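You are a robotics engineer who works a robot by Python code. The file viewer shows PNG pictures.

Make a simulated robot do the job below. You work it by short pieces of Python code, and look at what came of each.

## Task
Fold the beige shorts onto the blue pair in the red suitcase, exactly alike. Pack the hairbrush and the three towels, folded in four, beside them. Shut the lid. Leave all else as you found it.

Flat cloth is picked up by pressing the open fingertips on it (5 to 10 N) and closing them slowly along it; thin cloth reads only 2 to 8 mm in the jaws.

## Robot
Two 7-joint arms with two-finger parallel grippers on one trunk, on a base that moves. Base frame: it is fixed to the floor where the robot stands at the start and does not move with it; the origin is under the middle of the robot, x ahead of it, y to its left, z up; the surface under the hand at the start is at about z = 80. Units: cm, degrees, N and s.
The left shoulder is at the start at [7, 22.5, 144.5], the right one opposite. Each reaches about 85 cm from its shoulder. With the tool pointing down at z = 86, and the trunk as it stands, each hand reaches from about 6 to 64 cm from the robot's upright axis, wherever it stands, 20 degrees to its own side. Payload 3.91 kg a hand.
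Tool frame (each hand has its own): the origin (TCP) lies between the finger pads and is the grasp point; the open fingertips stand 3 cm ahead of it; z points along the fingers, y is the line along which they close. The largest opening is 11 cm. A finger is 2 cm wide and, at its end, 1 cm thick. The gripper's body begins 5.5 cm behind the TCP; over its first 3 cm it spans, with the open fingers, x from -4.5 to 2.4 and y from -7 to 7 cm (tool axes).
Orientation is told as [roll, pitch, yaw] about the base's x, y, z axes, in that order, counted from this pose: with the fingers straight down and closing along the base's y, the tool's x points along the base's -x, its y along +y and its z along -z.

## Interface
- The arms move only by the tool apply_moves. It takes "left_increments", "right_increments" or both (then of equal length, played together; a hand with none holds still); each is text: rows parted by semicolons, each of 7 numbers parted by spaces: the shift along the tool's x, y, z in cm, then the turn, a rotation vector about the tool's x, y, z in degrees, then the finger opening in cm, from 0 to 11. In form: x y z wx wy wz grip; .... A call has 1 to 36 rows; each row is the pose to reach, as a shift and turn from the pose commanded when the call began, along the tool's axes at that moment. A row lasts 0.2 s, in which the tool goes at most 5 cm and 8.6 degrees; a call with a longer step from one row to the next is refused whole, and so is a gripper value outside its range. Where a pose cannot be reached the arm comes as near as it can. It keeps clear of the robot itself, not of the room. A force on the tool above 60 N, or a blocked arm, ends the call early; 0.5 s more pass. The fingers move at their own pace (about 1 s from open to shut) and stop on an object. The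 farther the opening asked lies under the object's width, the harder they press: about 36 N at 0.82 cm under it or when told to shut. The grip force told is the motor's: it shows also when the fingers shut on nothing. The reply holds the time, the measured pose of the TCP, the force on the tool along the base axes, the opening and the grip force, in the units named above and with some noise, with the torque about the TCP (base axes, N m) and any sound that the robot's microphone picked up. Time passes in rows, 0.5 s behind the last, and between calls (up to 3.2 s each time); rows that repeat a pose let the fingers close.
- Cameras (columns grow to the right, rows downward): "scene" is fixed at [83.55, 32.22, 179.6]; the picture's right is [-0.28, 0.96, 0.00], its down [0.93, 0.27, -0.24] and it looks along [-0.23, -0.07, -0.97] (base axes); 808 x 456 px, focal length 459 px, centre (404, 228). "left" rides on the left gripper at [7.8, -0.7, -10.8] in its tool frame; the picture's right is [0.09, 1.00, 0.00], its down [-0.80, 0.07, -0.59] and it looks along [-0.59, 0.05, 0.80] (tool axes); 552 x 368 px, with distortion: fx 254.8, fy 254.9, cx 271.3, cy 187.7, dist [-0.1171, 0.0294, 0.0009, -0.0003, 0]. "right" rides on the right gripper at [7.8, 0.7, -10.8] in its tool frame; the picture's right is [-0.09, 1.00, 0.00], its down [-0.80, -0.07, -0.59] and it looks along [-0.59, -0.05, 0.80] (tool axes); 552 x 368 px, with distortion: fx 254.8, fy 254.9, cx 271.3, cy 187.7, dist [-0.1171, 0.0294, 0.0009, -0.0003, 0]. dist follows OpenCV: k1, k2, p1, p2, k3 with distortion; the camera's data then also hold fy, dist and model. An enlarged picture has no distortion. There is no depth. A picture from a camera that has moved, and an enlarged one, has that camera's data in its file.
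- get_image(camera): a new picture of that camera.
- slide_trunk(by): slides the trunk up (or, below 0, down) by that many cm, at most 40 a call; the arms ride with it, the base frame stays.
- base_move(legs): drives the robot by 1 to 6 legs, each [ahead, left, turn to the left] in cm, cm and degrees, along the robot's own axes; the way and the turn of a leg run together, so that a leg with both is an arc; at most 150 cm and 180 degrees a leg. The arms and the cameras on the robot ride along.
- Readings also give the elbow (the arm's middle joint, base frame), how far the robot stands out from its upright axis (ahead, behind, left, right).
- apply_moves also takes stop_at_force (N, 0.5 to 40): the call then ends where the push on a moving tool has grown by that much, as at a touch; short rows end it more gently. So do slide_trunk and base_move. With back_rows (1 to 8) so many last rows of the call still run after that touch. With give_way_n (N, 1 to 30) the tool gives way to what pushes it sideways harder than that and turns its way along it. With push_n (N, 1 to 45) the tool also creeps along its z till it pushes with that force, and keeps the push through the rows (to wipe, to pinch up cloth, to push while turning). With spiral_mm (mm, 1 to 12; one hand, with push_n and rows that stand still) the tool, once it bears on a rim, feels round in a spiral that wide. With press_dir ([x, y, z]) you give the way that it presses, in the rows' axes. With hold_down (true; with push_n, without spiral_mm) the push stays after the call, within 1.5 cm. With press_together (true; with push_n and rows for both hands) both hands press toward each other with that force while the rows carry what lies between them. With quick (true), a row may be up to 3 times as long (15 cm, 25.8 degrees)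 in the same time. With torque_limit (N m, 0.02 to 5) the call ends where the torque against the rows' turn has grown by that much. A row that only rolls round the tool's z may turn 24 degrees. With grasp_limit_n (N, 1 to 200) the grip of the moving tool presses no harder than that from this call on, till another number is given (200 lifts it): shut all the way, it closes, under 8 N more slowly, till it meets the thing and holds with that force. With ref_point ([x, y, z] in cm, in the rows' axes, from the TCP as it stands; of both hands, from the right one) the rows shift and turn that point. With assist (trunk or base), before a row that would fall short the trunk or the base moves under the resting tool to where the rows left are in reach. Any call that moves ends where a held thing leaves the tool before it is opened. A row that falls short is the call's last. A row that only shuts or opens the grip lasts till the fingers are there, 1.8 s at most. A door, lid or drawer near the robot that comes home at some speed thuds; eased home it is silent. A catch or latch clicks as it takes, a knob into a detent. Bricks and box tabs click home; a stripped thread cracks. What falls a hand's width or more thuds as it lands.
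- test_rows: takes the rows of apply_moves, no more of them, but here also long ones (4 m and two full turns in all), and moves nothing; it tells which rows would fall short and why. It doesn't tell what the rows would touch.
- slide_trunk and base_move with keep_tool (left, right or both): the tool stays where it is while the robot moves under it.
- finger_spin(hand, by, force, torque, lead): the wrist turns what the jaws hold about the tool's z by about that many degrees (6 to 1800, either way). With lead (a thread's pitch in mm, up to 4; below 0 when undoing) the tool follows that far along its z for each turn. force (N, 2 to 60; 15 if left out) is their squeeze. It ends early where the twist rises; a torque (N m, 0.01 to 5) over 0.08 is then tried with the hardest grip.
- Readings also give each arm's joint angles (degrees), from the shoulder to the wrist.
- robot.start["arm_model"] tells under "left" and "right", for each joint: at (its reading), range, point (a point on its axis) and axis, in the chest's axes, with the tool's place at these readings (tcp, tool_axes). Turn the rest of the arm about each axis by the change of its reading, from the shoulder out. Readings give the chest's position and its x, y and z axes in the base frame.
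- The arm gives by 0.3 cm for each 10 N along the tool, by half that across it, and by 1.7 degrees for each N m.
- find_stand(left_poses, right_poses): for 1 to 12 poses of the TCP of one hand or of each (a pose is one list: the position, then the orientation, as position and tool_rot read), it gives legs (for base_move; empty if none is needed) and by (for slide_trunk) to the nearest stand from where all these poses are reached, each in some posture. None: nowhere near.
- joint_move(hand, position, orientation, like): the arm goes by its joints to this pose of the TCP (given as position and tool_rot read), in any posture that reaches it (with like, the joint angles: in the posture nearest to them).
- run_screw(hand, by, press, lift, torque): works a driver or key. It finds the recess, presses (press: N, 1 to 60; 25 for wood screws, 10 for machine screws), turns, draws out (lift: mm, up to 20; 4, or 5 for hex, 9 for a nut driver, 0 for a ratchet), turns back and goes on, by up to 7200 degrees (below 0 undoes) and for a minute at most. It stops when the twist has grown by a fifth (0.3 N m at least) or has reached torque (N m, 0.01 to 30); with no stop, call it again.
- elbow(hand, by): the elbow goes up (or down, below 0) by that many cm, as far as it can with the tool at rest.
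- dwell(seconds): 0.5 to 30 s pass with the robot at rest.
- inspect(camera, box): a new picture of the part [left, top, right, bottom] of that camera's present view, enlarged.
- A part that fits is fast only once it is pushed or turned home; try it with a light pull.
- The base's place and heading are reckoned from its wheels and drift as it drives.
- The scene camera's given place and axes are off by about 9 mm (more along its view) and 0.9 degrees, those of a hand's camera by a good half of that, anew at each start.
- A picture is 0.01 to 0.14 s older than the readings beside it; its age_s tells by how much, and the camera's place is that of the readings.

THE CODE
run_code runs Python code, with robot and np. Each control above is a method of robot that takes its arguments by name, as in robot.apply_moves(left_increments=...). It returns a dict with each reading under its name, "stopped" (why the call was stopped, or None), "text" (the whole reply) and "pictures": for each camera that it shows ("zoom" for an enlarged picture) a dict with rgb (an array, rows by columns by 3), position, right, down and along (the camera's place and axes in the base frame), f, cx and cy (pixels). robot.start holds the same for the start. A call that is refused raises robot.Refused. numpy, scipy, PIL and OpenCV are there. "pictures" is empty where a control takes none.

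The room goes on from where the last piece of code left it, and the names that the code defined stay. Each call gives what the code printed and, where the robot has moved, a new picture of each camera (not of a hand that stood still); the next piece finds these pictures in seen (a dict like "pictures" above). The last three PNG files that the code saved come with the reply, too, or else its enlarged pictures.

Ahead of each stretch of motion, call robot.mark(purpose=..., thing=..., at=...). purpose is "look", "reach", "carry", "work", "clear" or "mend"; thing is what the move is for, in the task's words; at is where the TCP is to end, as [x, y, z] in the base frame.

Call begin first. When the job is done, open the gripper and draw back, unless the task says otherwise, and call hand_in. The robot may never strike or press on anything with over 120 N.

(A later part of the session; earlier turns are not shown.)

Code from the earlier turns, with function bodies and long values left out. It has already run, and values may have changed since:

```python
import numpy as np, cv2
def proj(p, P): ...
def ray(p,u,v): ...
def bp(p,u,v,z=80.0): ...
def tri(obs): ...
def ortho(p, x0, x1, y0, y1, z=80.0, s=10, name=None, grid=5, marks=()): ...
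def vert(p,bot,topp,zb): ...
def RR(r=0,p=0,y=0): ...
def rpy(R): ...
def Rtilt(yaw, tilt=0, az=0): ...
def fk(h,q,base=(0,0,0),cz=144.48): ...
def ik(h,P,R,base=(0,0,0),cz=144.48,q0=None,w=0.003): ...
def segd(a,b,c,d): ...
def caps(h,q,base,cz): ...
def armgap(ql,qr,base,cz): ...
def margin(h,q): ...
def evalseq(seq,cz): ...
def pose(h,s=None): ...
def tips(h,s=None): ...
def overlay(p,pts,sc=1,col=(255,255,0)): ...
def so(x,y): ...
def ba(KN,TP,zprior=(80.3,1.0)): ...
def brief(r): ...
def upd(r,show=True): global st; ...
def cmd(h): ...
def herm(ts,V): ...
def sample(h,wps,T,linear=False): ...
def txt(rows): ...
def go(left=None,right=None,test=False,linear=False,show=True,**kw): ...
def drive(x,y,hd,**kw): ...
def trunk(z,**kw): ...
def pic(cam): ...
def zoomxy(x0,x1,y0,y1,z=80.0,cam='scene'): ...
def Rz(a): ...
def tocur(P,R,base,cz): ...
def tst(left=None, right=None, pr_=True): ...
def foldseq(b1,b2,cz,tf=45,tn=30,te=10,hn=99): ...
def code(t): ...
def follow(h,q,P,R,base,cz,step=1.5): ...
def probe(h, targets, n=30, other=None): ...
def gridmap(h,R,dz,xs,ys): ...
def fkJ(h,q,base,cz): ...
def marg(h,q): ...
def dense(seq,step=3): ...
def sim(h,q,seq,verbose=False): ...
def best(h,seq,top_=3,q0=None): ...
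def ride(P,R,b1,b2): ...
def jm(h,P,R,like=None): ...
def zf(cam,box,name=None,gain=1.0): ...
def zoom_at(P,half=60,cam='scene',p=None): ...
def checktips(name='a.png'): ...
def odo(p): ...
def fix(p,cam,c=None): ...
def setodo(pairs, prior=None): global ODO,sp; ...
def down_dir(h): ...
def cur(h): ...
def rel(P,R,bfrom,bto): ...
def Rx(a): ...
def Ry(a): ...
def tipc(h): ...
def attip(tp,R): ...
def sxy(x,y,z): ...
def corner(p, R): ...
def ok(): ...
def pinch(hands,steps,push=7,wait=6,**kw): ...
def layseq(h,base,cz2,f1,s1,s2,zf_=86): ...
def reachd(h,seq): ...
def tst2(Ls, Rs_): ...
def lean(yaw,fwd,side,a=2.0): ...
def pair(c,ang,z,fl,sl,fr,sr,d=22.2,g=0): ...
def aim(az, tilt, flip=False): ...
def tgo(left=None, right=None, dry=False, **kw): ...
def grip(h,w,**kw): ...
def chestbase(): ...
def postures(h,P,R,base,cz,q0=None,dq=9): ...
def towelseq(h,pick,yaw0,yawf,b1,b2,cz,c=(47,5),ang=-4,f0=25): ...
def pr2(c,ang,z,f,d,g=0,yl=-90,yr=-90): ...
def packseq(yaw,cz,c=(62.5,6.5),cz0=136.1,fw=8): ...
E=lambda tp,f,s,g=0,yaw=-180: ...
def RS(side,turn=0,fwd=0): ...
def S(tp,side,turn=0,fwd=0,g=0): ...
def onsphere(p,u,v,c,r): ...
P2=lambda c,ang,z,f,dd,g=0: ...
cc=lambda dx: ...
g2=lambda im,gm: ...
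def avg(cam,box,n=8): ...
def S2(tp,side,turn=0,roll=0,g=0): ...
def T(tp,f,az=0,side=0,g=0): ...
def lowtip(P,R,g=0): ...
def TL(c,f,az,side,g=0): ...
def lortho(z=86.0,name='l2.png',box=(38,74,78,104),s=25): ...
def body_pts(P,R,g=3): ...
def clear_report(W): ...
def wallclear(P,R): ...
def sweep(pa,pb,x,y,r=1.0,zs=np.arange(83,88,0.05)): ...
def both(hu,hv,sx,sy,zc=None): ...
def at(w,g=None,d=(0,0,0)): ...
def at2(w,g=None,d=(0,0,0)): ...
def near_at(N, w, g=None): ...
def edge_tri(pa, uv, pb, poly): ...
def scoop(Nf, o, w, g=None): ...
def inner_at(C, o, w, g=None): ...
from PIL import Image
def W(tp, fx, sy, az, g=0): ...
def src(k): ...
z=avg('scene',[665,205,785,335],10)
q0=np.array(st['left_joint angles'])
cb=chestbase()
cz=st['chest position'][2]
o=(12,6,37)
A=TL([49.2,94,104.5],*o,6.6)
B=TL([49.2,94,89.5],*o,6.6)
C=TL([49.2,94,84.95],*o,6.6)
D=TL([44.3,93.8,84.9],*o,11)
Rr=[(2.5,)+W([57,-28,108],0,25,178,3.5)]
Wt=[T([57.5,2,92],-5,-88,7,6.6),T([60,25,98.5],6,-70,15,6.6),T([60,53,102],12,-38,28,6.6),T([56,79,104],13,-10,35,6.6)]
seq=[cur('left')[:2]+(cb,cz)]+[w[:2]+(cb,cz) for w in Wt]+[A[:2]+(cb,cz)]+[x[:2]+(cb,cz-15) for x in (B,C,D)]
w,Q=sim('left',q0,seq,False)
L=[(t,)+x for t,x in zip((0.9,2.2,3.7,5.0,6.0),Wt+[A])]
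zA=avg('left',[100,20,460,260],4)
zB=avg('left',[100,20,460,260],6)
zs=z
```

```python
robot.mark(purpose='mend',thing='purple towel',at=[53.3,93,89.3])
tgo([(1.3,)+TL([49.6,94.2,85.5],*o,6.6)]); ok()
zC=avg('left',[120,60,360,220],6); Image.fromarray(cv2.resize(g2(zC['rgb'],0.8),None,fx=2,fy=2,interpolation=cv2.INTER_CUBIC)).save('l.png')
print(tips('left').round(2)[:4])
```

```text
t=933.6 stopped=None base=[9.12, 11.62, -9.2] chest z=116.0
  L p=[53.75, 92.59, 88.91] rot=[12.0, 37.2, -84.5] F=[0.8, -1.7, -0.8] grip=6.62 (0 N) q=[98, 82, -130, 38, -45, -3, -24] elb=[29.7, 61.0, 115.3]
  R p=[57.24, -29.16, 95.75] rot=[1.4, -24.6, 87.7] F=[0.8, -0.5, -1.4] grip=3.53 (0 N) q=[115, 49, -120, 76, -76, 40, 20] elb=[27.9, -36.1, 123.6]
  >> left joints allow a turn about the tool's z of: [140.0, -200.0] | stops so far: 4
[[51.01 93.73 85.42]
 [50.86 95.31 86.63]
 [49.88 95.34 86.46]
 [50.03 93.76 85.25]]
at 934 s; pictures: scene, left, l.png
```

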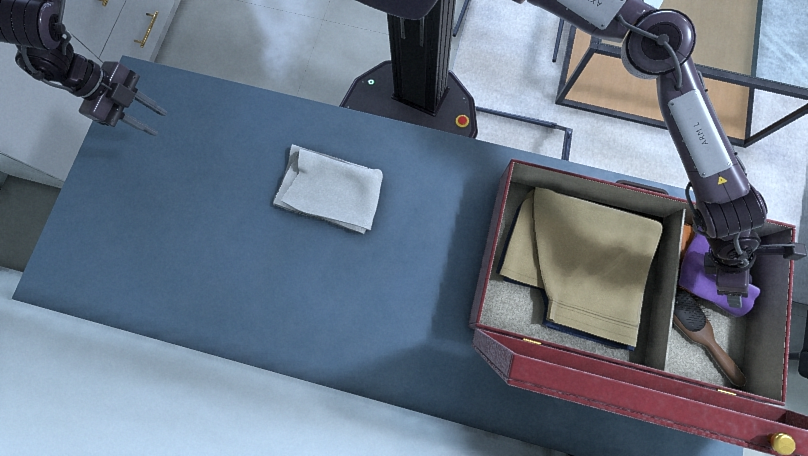

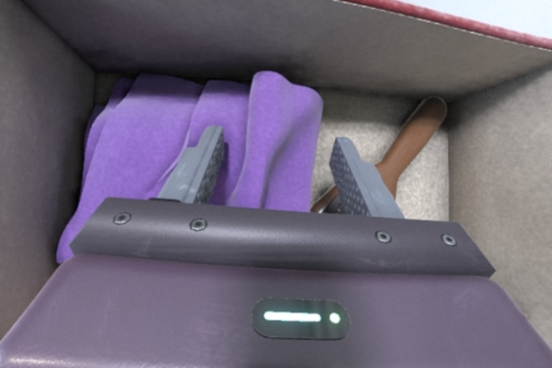

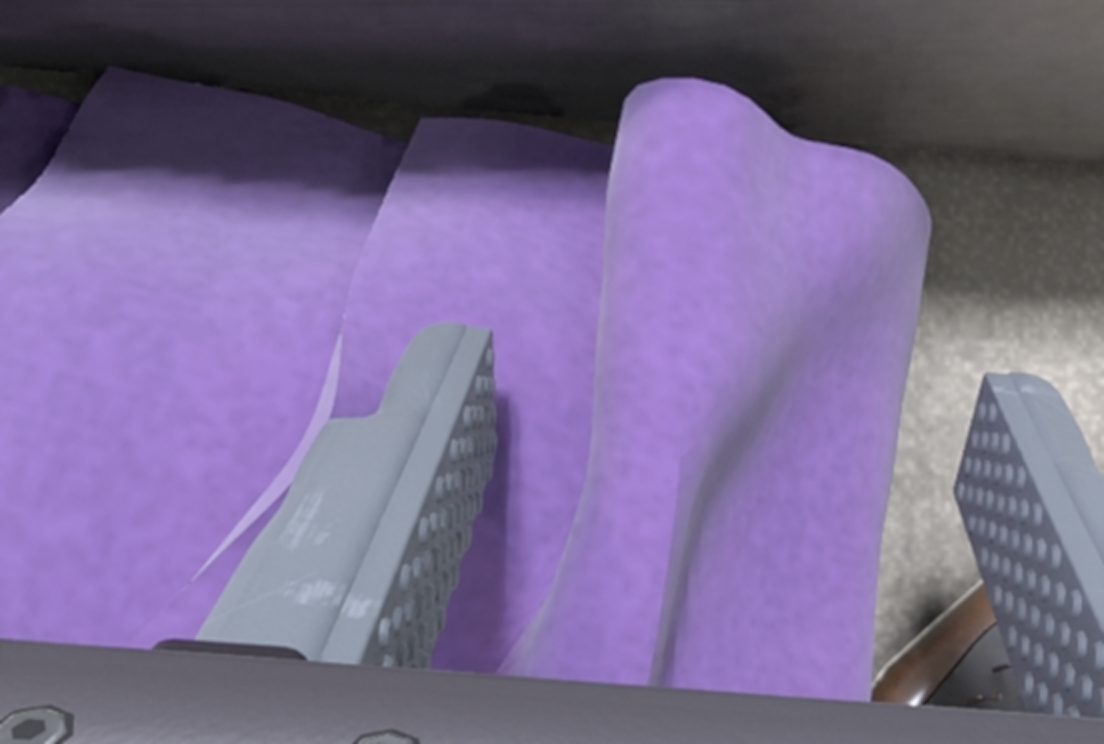

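```python
T1=np.array([49.28,96.07,90.68]); T2=np.array([50.86,95.31,86.63])
print(proj(zB,T1),proj(zC,T2))
for zz in (84,84.4,84.8,85.2,85.6):
    s1=bp(zB,397/2,465/2,zz); s2=bp(zC,508/2,397/2,zz)
    print(zz,((s1-T1)[:2]/(T1[2]-zz)).round(3),((s2-T2)[:2]/(T2[2]-zz)).round(3),s1.round(2),s2.round(2))
print(bp(zC,493/2,328/2,T2[2]),bp(zB,388/2,352/2,T1[2]))
```

```text
[195.67135037 178.74589397] [248.17994649 168.35195119]
84 [ 0.085 -0.247] [ 0.104 -0.117] [49.84 94.42 84.  ] [51.13 95.   84.  ]
84.4 [ 0.087 -0.269] [ 0.117 -0.171] [49.83 94.38 84.4 ] [51.12 94.93 84.4 ]
84.8 [ 0.09  -0.293] [ 0.136 -0.25 ] [49.81 94.35 84.8 ] [51.11 94.85 84.8 ]
85.2 [ 0.093 -0.321] [ 0.166 -0.372] [49.79 94.31 85.2 ] [51.1  94.78 85.2 ]
85.6 [ 0.097 -0.353] [ 0.219 -0.588] [49.77 94.28 85.6 ] [51.09 94.7  85.6 ]
[50.80976175 95.42265846 86.63      ] [49.20339072 96.17664697 90.68      ]
at 934 s; pictures: none, as the robot has not moved
```

```python
l0=lortho(85.0,'l0.png',box=(38,64,84,104),s=36)
robot.mark(purpose='mend',thing='purple towel',at=[51.8,92.9,88.5])
tgo([(0.6,)+TL([49.5,94.2,84.8],*o,6.6),(2.0,)+TL([47.3,94.15,84.8],*o,8.2)],linear=True); ok()
zC=avg('left',[80,40,360,226],6); Image.fromarray(cv2.resize(g2(zC['rgb'],0.8),None,fx=2,fy=2,interpolation=cv2.INTER_CUBIC)).save('l.png')
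l1=lortho(85.0,'l1.png',box=(38,64,84,104),s=36)
A_=Image.open('l0.png');B_=Image.open('l1.png');C_=Image.new('RGB',(A_.width*2,A_.height));C_.paste(A_,(0,0));C_.paste(B_,(A_.width,0));C_.save('oc.png')
print(tips('left').round(2)[:4])
```

```text
t=936.3 stopped=None base=[9.12, 11.62, -9.2] chest z=116.0
  L p=[51.82, 93.01, 88.61] rot=[11.8, 37.1, -84.2] F=[3.7, -2.0, -1.4] grip=8.28 (0 N) q=[101, 86, -130, 41, -45, -5, -27] elb=[27.8, 61.6, 115.1]
  R p=[57.24, -29.16, 95.74] rot=[1.4, -24.6, 87.7] F=[0.7, -0.2, -2.2] grip=3.53 (0 N) q=[115, 49, -120, 76, -76, 40, 20] elb=[28.0, -36.1, 123.6]
  >> left joints allow a turn about the tool's z of: [140.0, -240.0] | stops so far: 4
[[48.25 94.14 84.99]
 [48.09 95.73 86.2 ]
 [47.1  95.75 86.03]
 [47.26 94.16 84.83]]
at 936 s; pictures: scene, left, l.png, l1.png, oc.png
```

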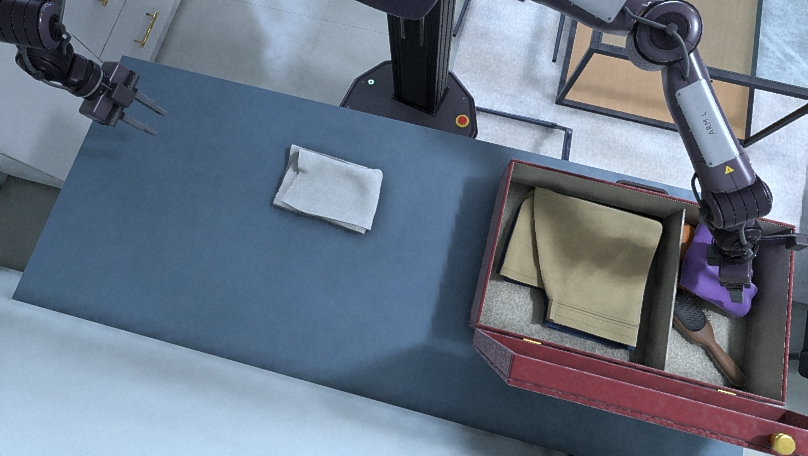

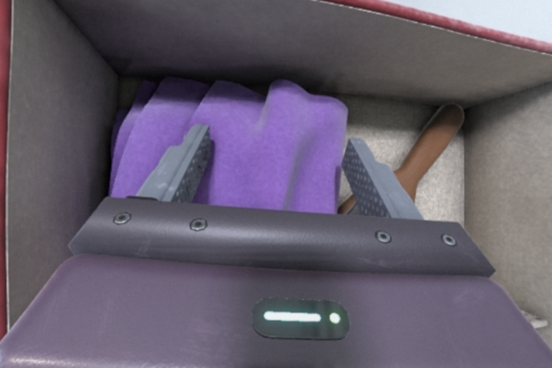

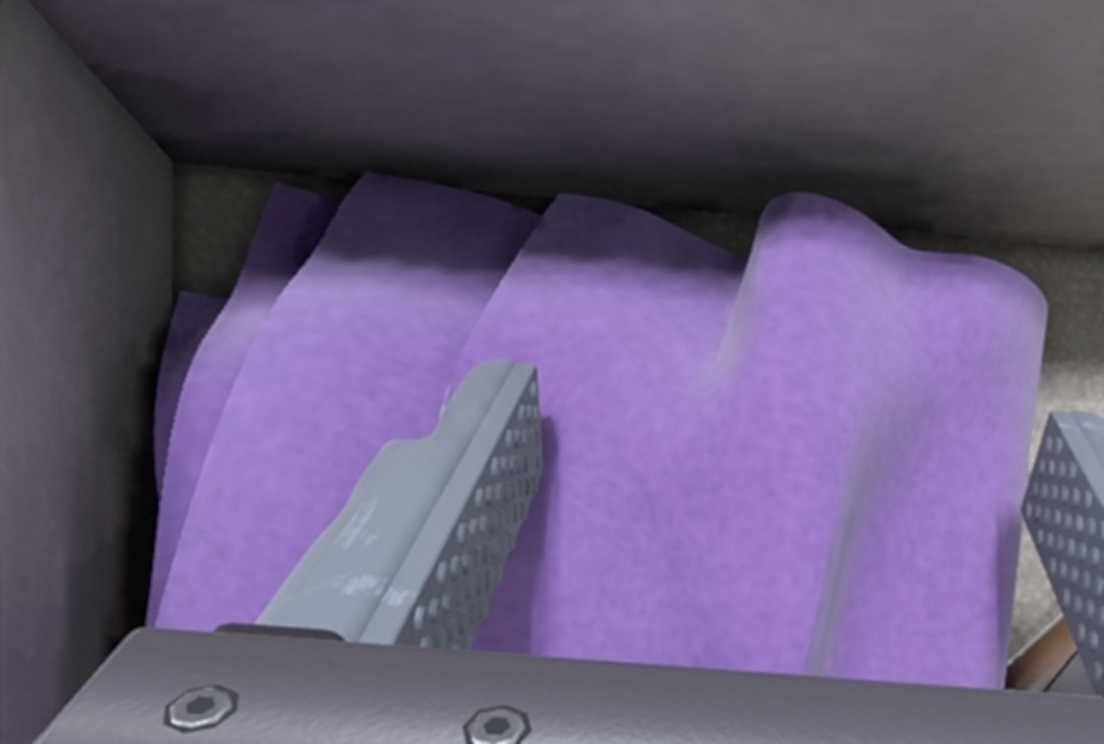

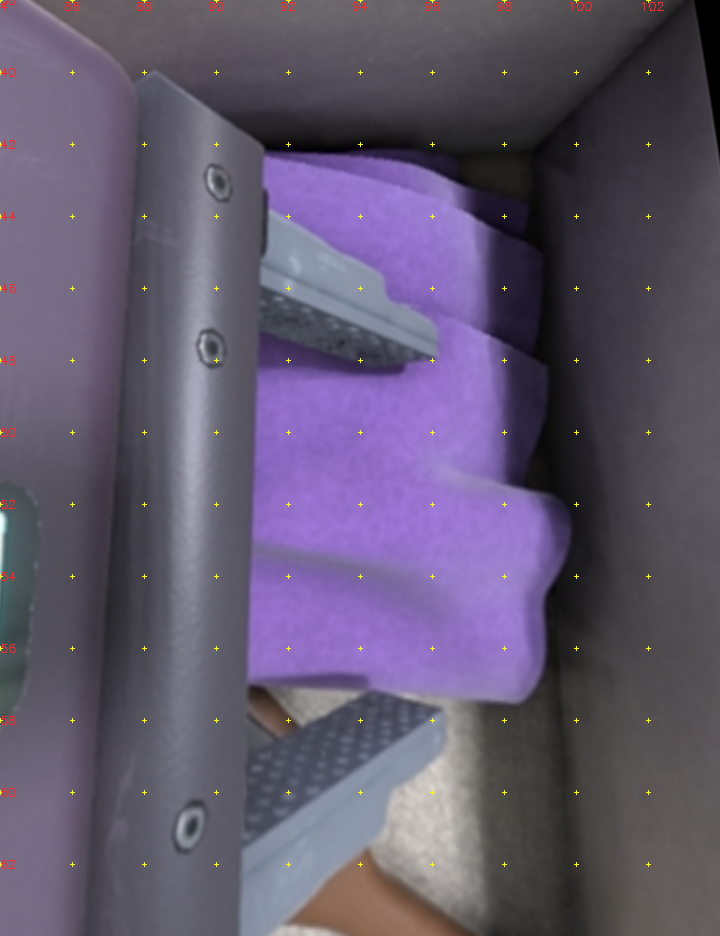

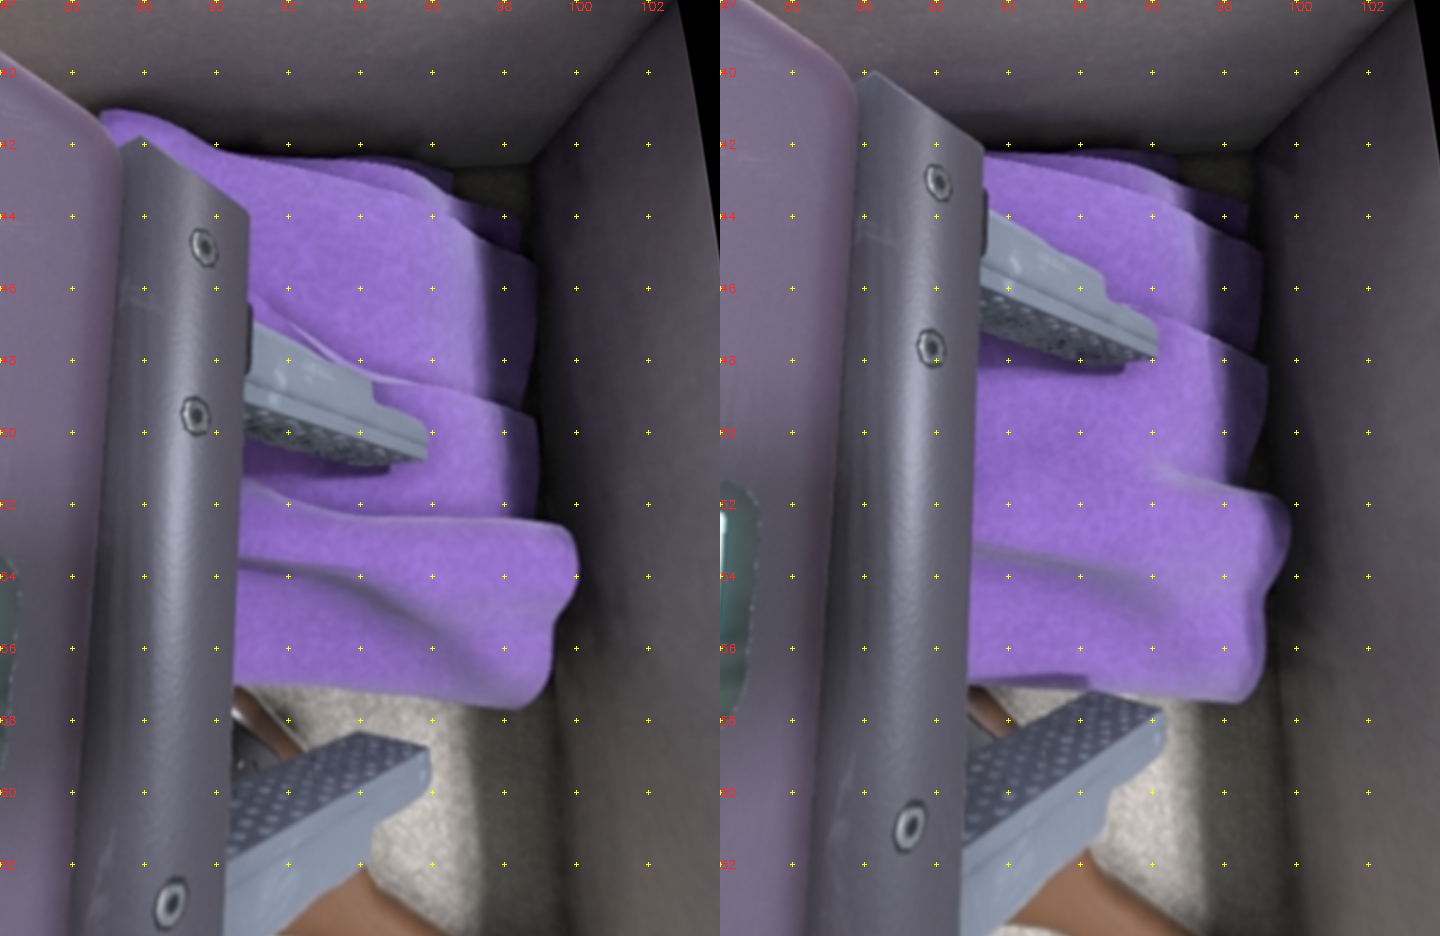

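```python
robot.mark(purpose='mend',thing='purple towel',at=[50.4,92.6,88.8])
Dp=TL([44.6,93.9,84.8],*o,11); print(wallclear(*Dp[:2]))
tgo([(1.8,)+Dp],linear=True); ok()
zC=avg('left',[80,40,360,226],6); Image.fromarray(cv2.resize(g2(zC['rgb'],0.8),None,fx=2,fy=2,interpolation=cv2.INTER_CUBIC)).save('l.png')
l1=lortho(85.0,'l1.png',box=(38,64,84,104),s=36)
print(tips('left').round(2)[:4])
```

```text
(np.float64(1.9), np.float64(4.2), np.float64(9.5), np.float64(89.3))
t=938.4 stopped=None base=[9.12, 11.62, -9.2] chest z=116.0
  L p=[50.57, 92.73, 88.82] rot=[11.6, 37.0, -84.5] F=[3.5, -1.7, -3.0] grip=11.02 (0 N) q=[104, 90, -127, 45, -47, -10, -31] elb=[25.8, 62.1, 114.9]
  R p=[57.22, -29.15, 95.75] rot=[1.4, -24.6, 87.7] F=[0.8, -0.3, -2.2] grip=3.53 (0 N) q=[115, 49, -120, 76, -76, 40, 20] elb=[28.0, -36.1, 123.6]
  >> left joints allow a turn about the tool's z of: [140.0, -250.0] | stops so far: 4
[[45.64 93.9  84.99]
 [45.49 95.49 86.19]
 [44.5  95.52 86.03]
 [44.65 93.93 84.83]]
at 938 s; pictures: scene, left, l.png, l1.png
```

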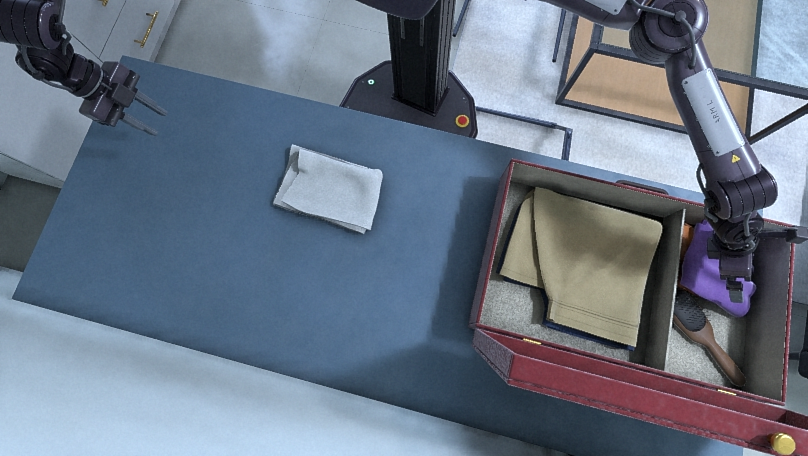

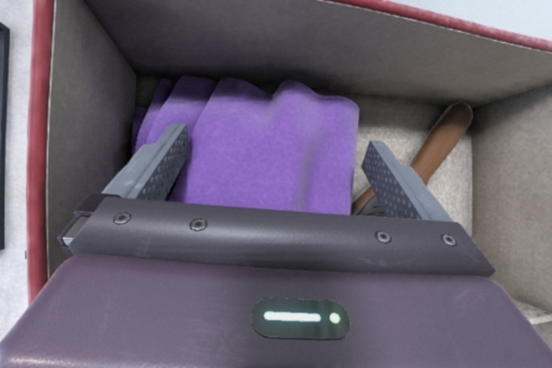

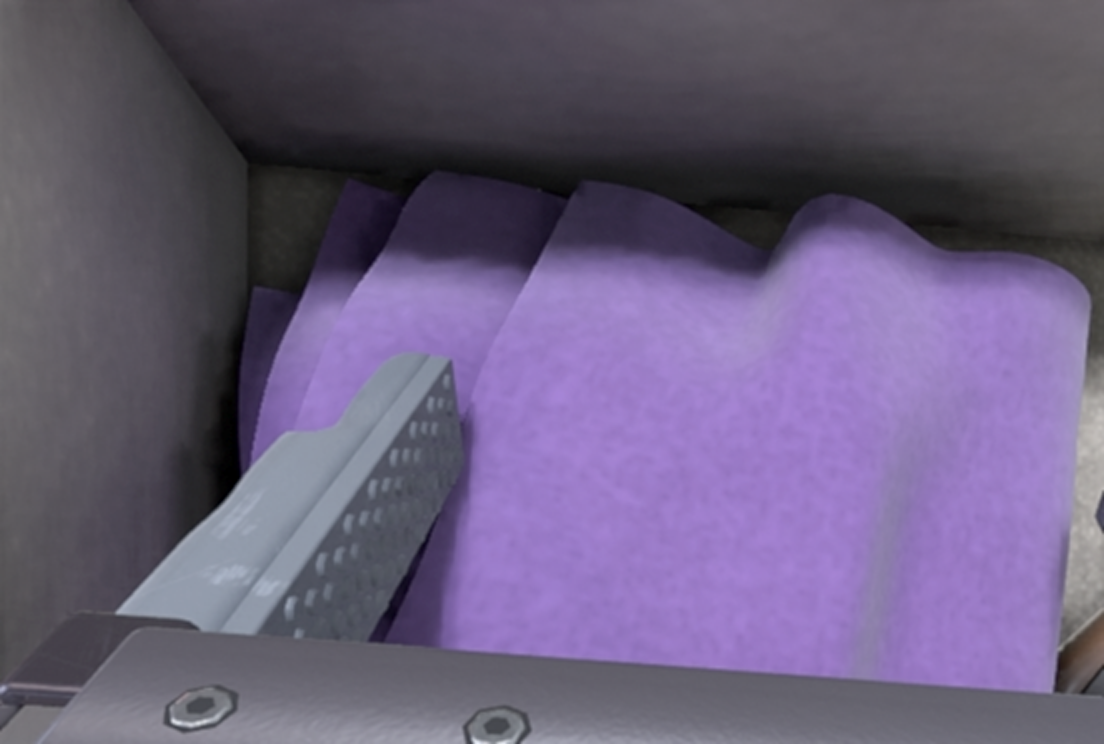

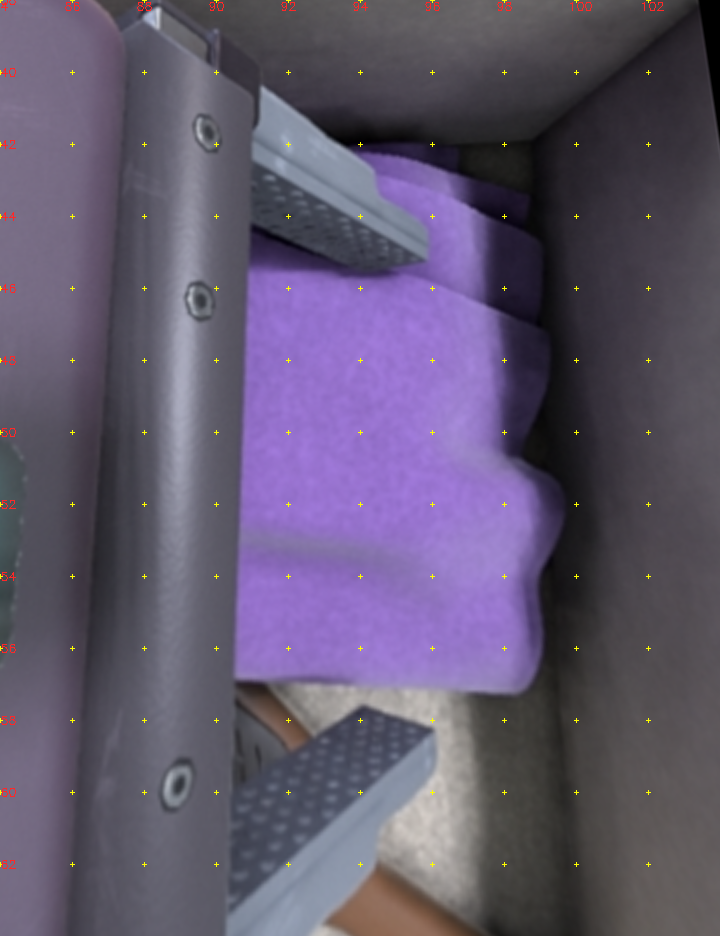

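```python
robot.mark(purpose='mend',thing='purple towel',at=[51.2,94,88.4])
Wp=[(0.4,)+TL([44.8,94.0,86.0],*o,11),(1.3,)+TL([48.4,95.3,86.0],*o,9),(1.9,)+TL([48.4,95.3,84.35],*o,9),(3.5,)+TL([45.6,95.2,84.35],*o,10.5)]
print([wallclear(*w[1:3]) for w in Wp])
tgo(Wp,linear=True); ok()
zC=avg('left',[80,40,360,226],6); Image.fromarray(cv2.resize(g2(zC['rgb'],0.8),None,fx=2,fy=2,interpolation=cv2.INTER_CUBIC)).save('l.png')
l1=lortho(85.0,'l1.png',box=(38,64,84,104),s=36)
print(tips('left').round(2)[:4])
```

```text
[(np.float64(2.3), np.float64(5.0), np.float64(9.8), np.float64(90.5)), (np.float64(4.8), np.float64(6.0), np.float64(8.5), np.float64(90.3)), (np.float64(4.6), np.float64(5.0), np.float64(8.0), np.float64(88.6)), (np.float64(2.5), np.float64(4.9), np.float64(8.1), np.float64(88.8))]
t=942.9 stopped=None base=[9.12, 11.62, -9.2] chest z=116.0
  L p=[51.26, 94.03, 88.33] rot=[11.8, 37.4, -84.3] F=[3.0, 0.8, -1.3] grip=10.51 (0 N) q=[96, 85, -127, 38, -43, -2, -26] elb=[28.4, 61.4, 114.9]
  R p=[57.23, -29.16, 95.74] rot=[1.4, -24.6, 87.7] F=[0.0, 0.8, -0.9] grip=3.53 (0 N) q=[115, 49, -120, 76, -76, 40, 20] elb=[28.0, -36.1, 123.6]
  >> left joints allow a turn about the tool's z of: [140.0, -210.0] | stops so far: 4
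[[46.59 95.21 84.54]
 [46.43 96.79 85.75]
 [45.44 96.82 85.59]
 [45.6  95.24 84.37]]
at 943 s; pictures: scene, left, l.png, l1.png
```

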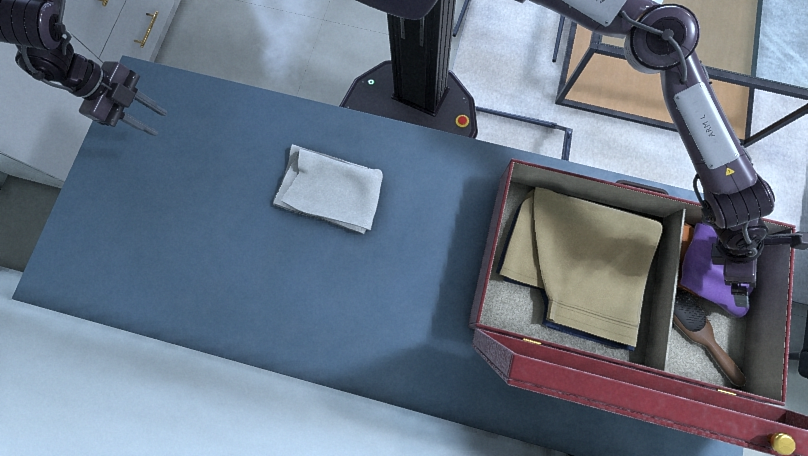

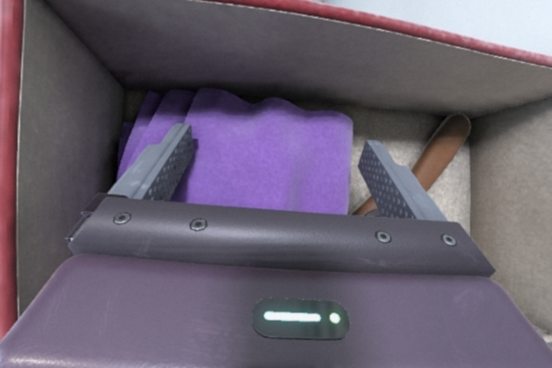

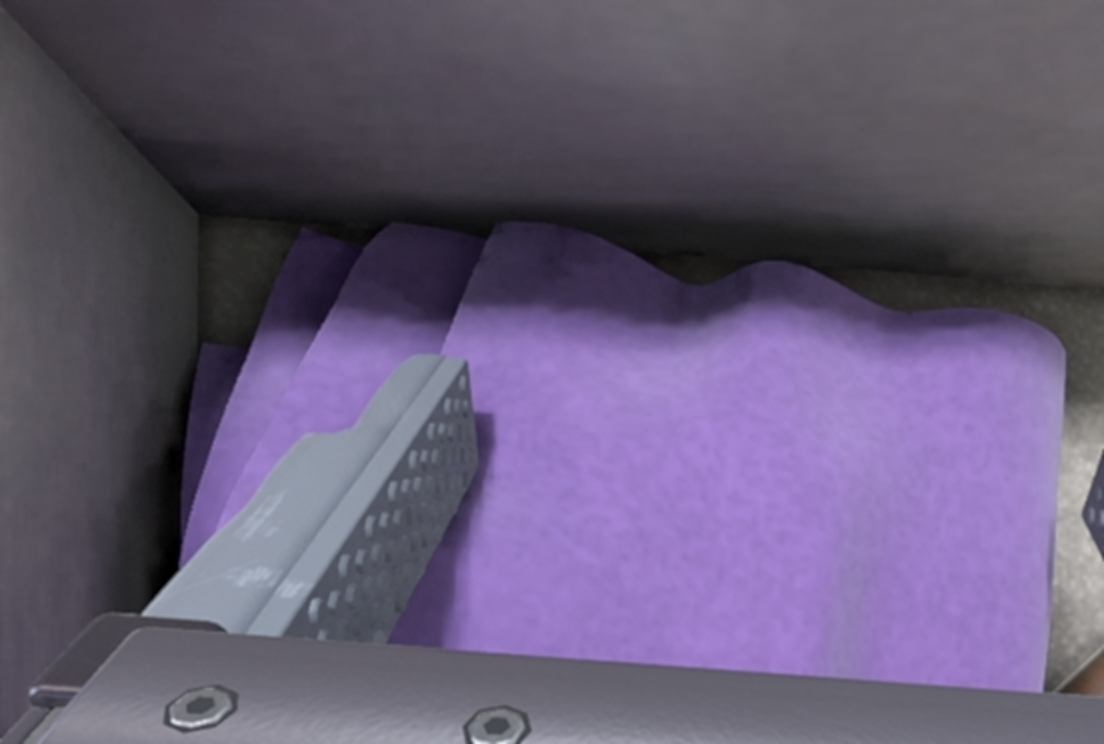

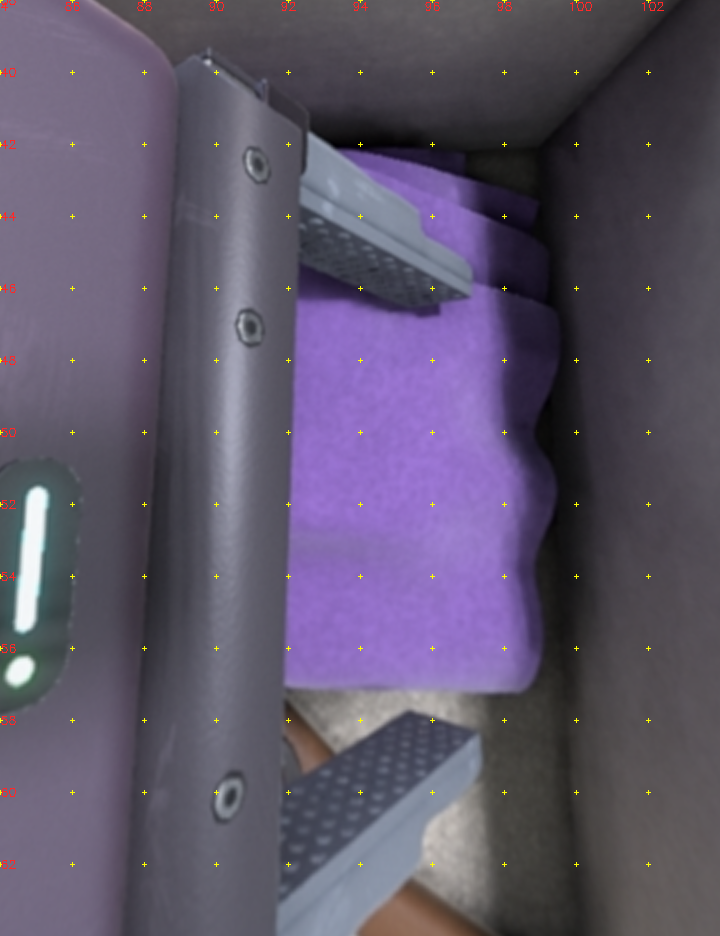

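```python
robot.mark(purpose='mend',thing='purple towel',at=[51.2,93.4,87.8])
Wp=[(0.4,)+TL([45.7,95.1,85.8],*o,10.5),(1.1,)+TL([48.2,94.7,85.7],*o,9.5),(1.8,)+TL([48.2,94.7,83.7],*o,9.5),(3.2,)+TL([45.9,94.6,83.7],*o,10.5)]
print([wallclear(*w[1:3]) for w in Wp])
tgo(Wp,linear=True); ok()
zC=avg('left',[80,40,360,226],6); Image.fromarray(cv2.resize(g2(zC['rgb'],0.8),None,fx=2,fy=2,interpolation=cv2.INTER_CUBIC)).save('l.png')
l1=lortho(85.0,'l1.png',box=(38,64,84,104),s=36)
print(tips('left').round(2)[:4])
```

```text
[(np.float64(2.9), np.float64(5.8), np.float64(8.6), np.float64(90.2)), (np.float64(4.8), np.float64(5.3), np.float64(8.9), np.float64(90.0)), (np.float64(4.5), np.float64(4.1), np.float64(8.5), np.float64(88.0)), (np.float64(2.8), np.float64(4.1), np.float64(8.6), np.float64(88.1))]
t=946.4 stopped=None base=[9.12, 11.62, -9.2] chest z=116.0
  L p=[51.84, 93.16, 87.52] rot=[11.6, 37.0, -84.7] F=[6.3, -0.4, 0.1] grip=10.48 (0 N) q=[93, 85, -125, 39, -43, -3, -25] elb=[28.5, 61.4, 114.8]
  R p=[57.24, -29.17, 95.74] rot=[1.4, -24.6, 87.7] F=[1.0, 0.7, -1.4] grip=3.53 (0 N) q=[115, 49, -120, 76, -76, 40, 20] elb=[27.9, -36.1, 123.6]
  >> left joints allow a turn about the tool's z of: [140.0, -250.0] | stops so far: 4
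[[47.18 94.34 83.73]
 [47.03 95.93 84.93]
 [46.05 95.96 84.77]
 [46.19 94.37 83.57]]
at 946 s; pictures: scene, left, l.png, l1.png
```

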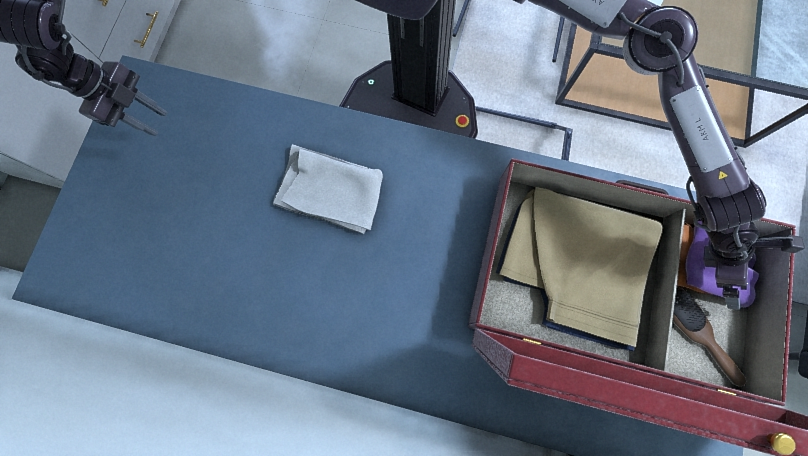

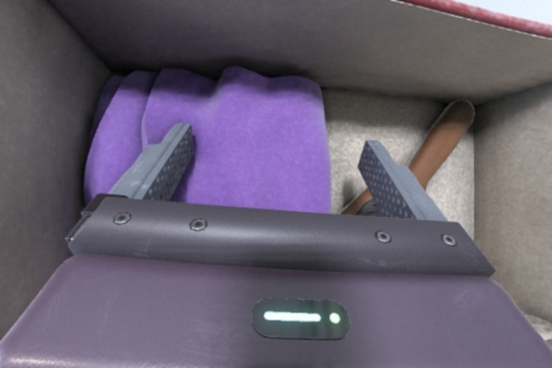

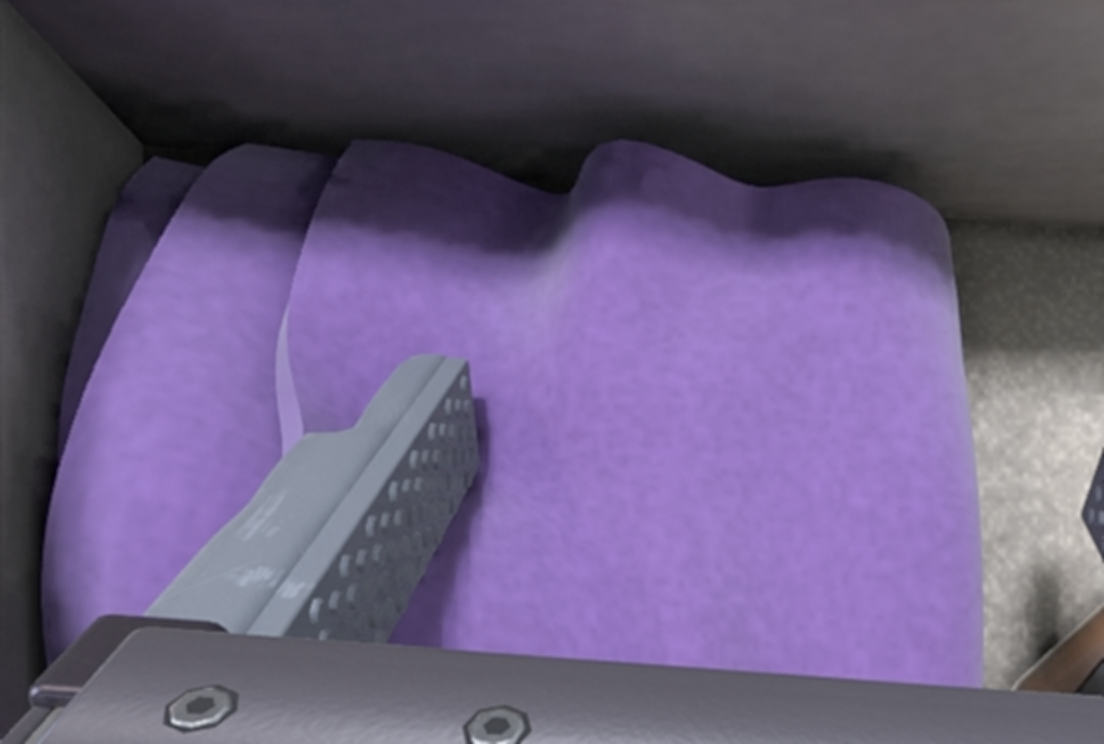

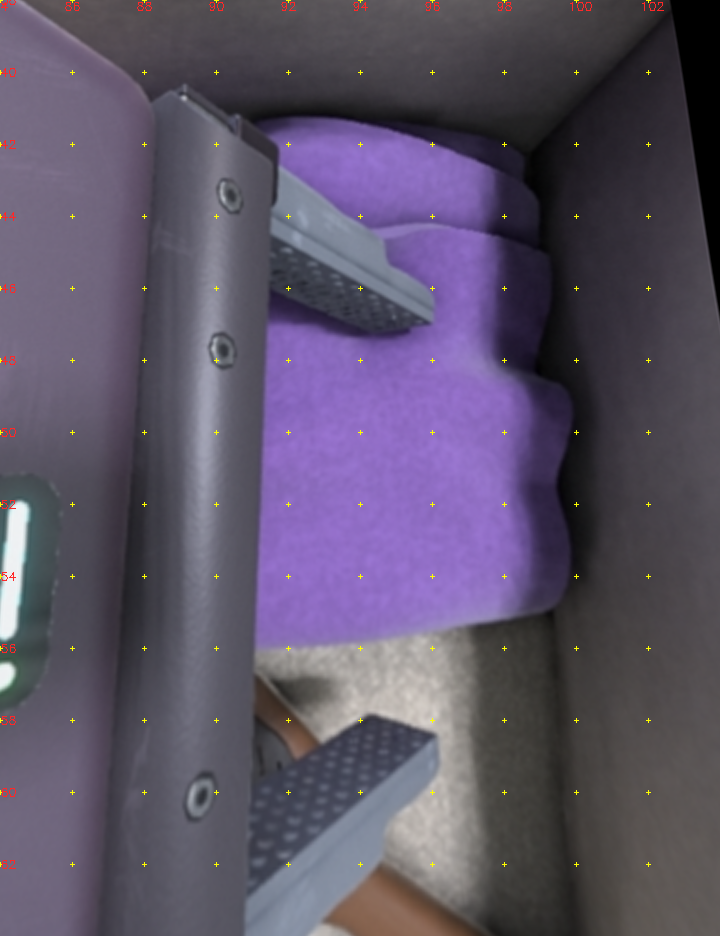

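```python
z=avg('scene',[665,205,785,335],10)
Image.fromarray(cv2.resize(g2(z['rgb'],0.8),None,fx=2,fy=2,interpolation=cv2.INTER_CUBIC)).save('a.png')
ortho(z,38,66,79,104,85,36,'b.png',1,())
```

```text
at 946 s; pictures: a.png, b.png
```

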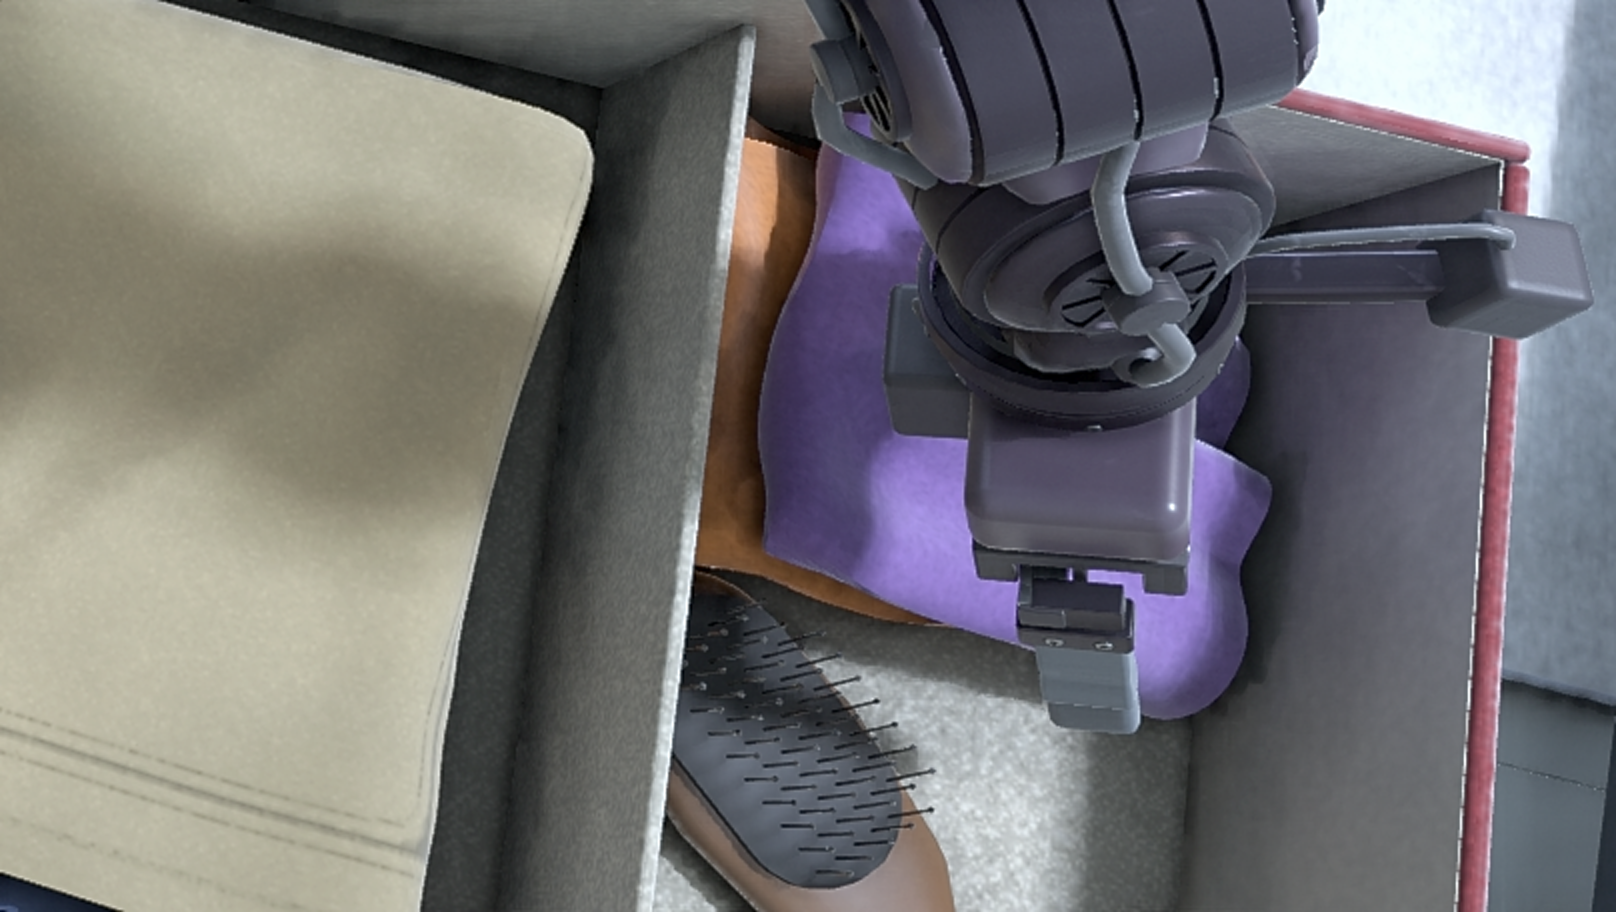

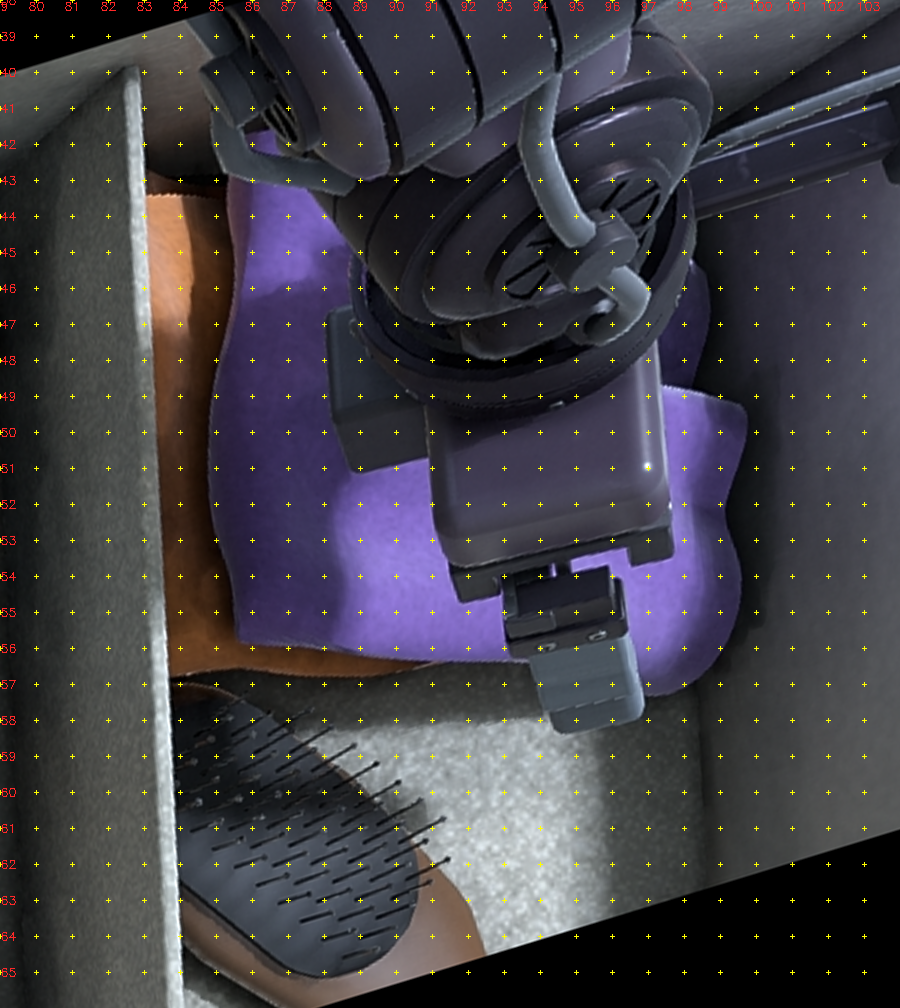

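```python
robot.mark(purpose='clear',thing='purple towel',at=[52,92,97])
tgo([(0.7,)+TL([46.3,94.5,86.3],*o,10.5),(1.7,)+TL([47.5,93,92.5],*o,9)]); ok()
zC=avg('left',[100,60,380,246],6); Image.fromarray(cv2.resize(g2(zC['rgb'],0.8),None,fx=2,fy=2,interpolation=cv2.INTER_CUBIC)).save('l.png')
z=avg('scene',[665,205,785,335],8)
Image.fromarray(cv2.resize(g2(z['rgb'],0.8),None,fx=1.6,fy=1.6,interpolation=cv2.INTER_CUBIC)).save('a.png')
```

```text
t=948.5 stopped=None base=[9.12, 11.62, -9.2] chest z=116.0
  L p=[52.68, 91.82, 95.98] rot=[12.0, 36.8, -84.1] F=[0.8, -0.4, -3.1] grip=9.18 (0 N) q=[104, 91, -106, 44, -58, -21, -41] elb=[25.7, 62.1, 115.5]
  R p=[57.19, -29.17, 95.77] rot=[1.4, -24.6, 87.7] F=[1.1, 0.6, -1.6] grip=3.53 (0 N) q=[115, 49, -120, 76, -76, 40, 20] elb=[27.9, -36.1, 123.6]
  >> left joints allow a turn about the tool's z of: [130.0, -230.0] | stops so far: 4
at 948 s; pictures: scene, left, l.png, a.png
```

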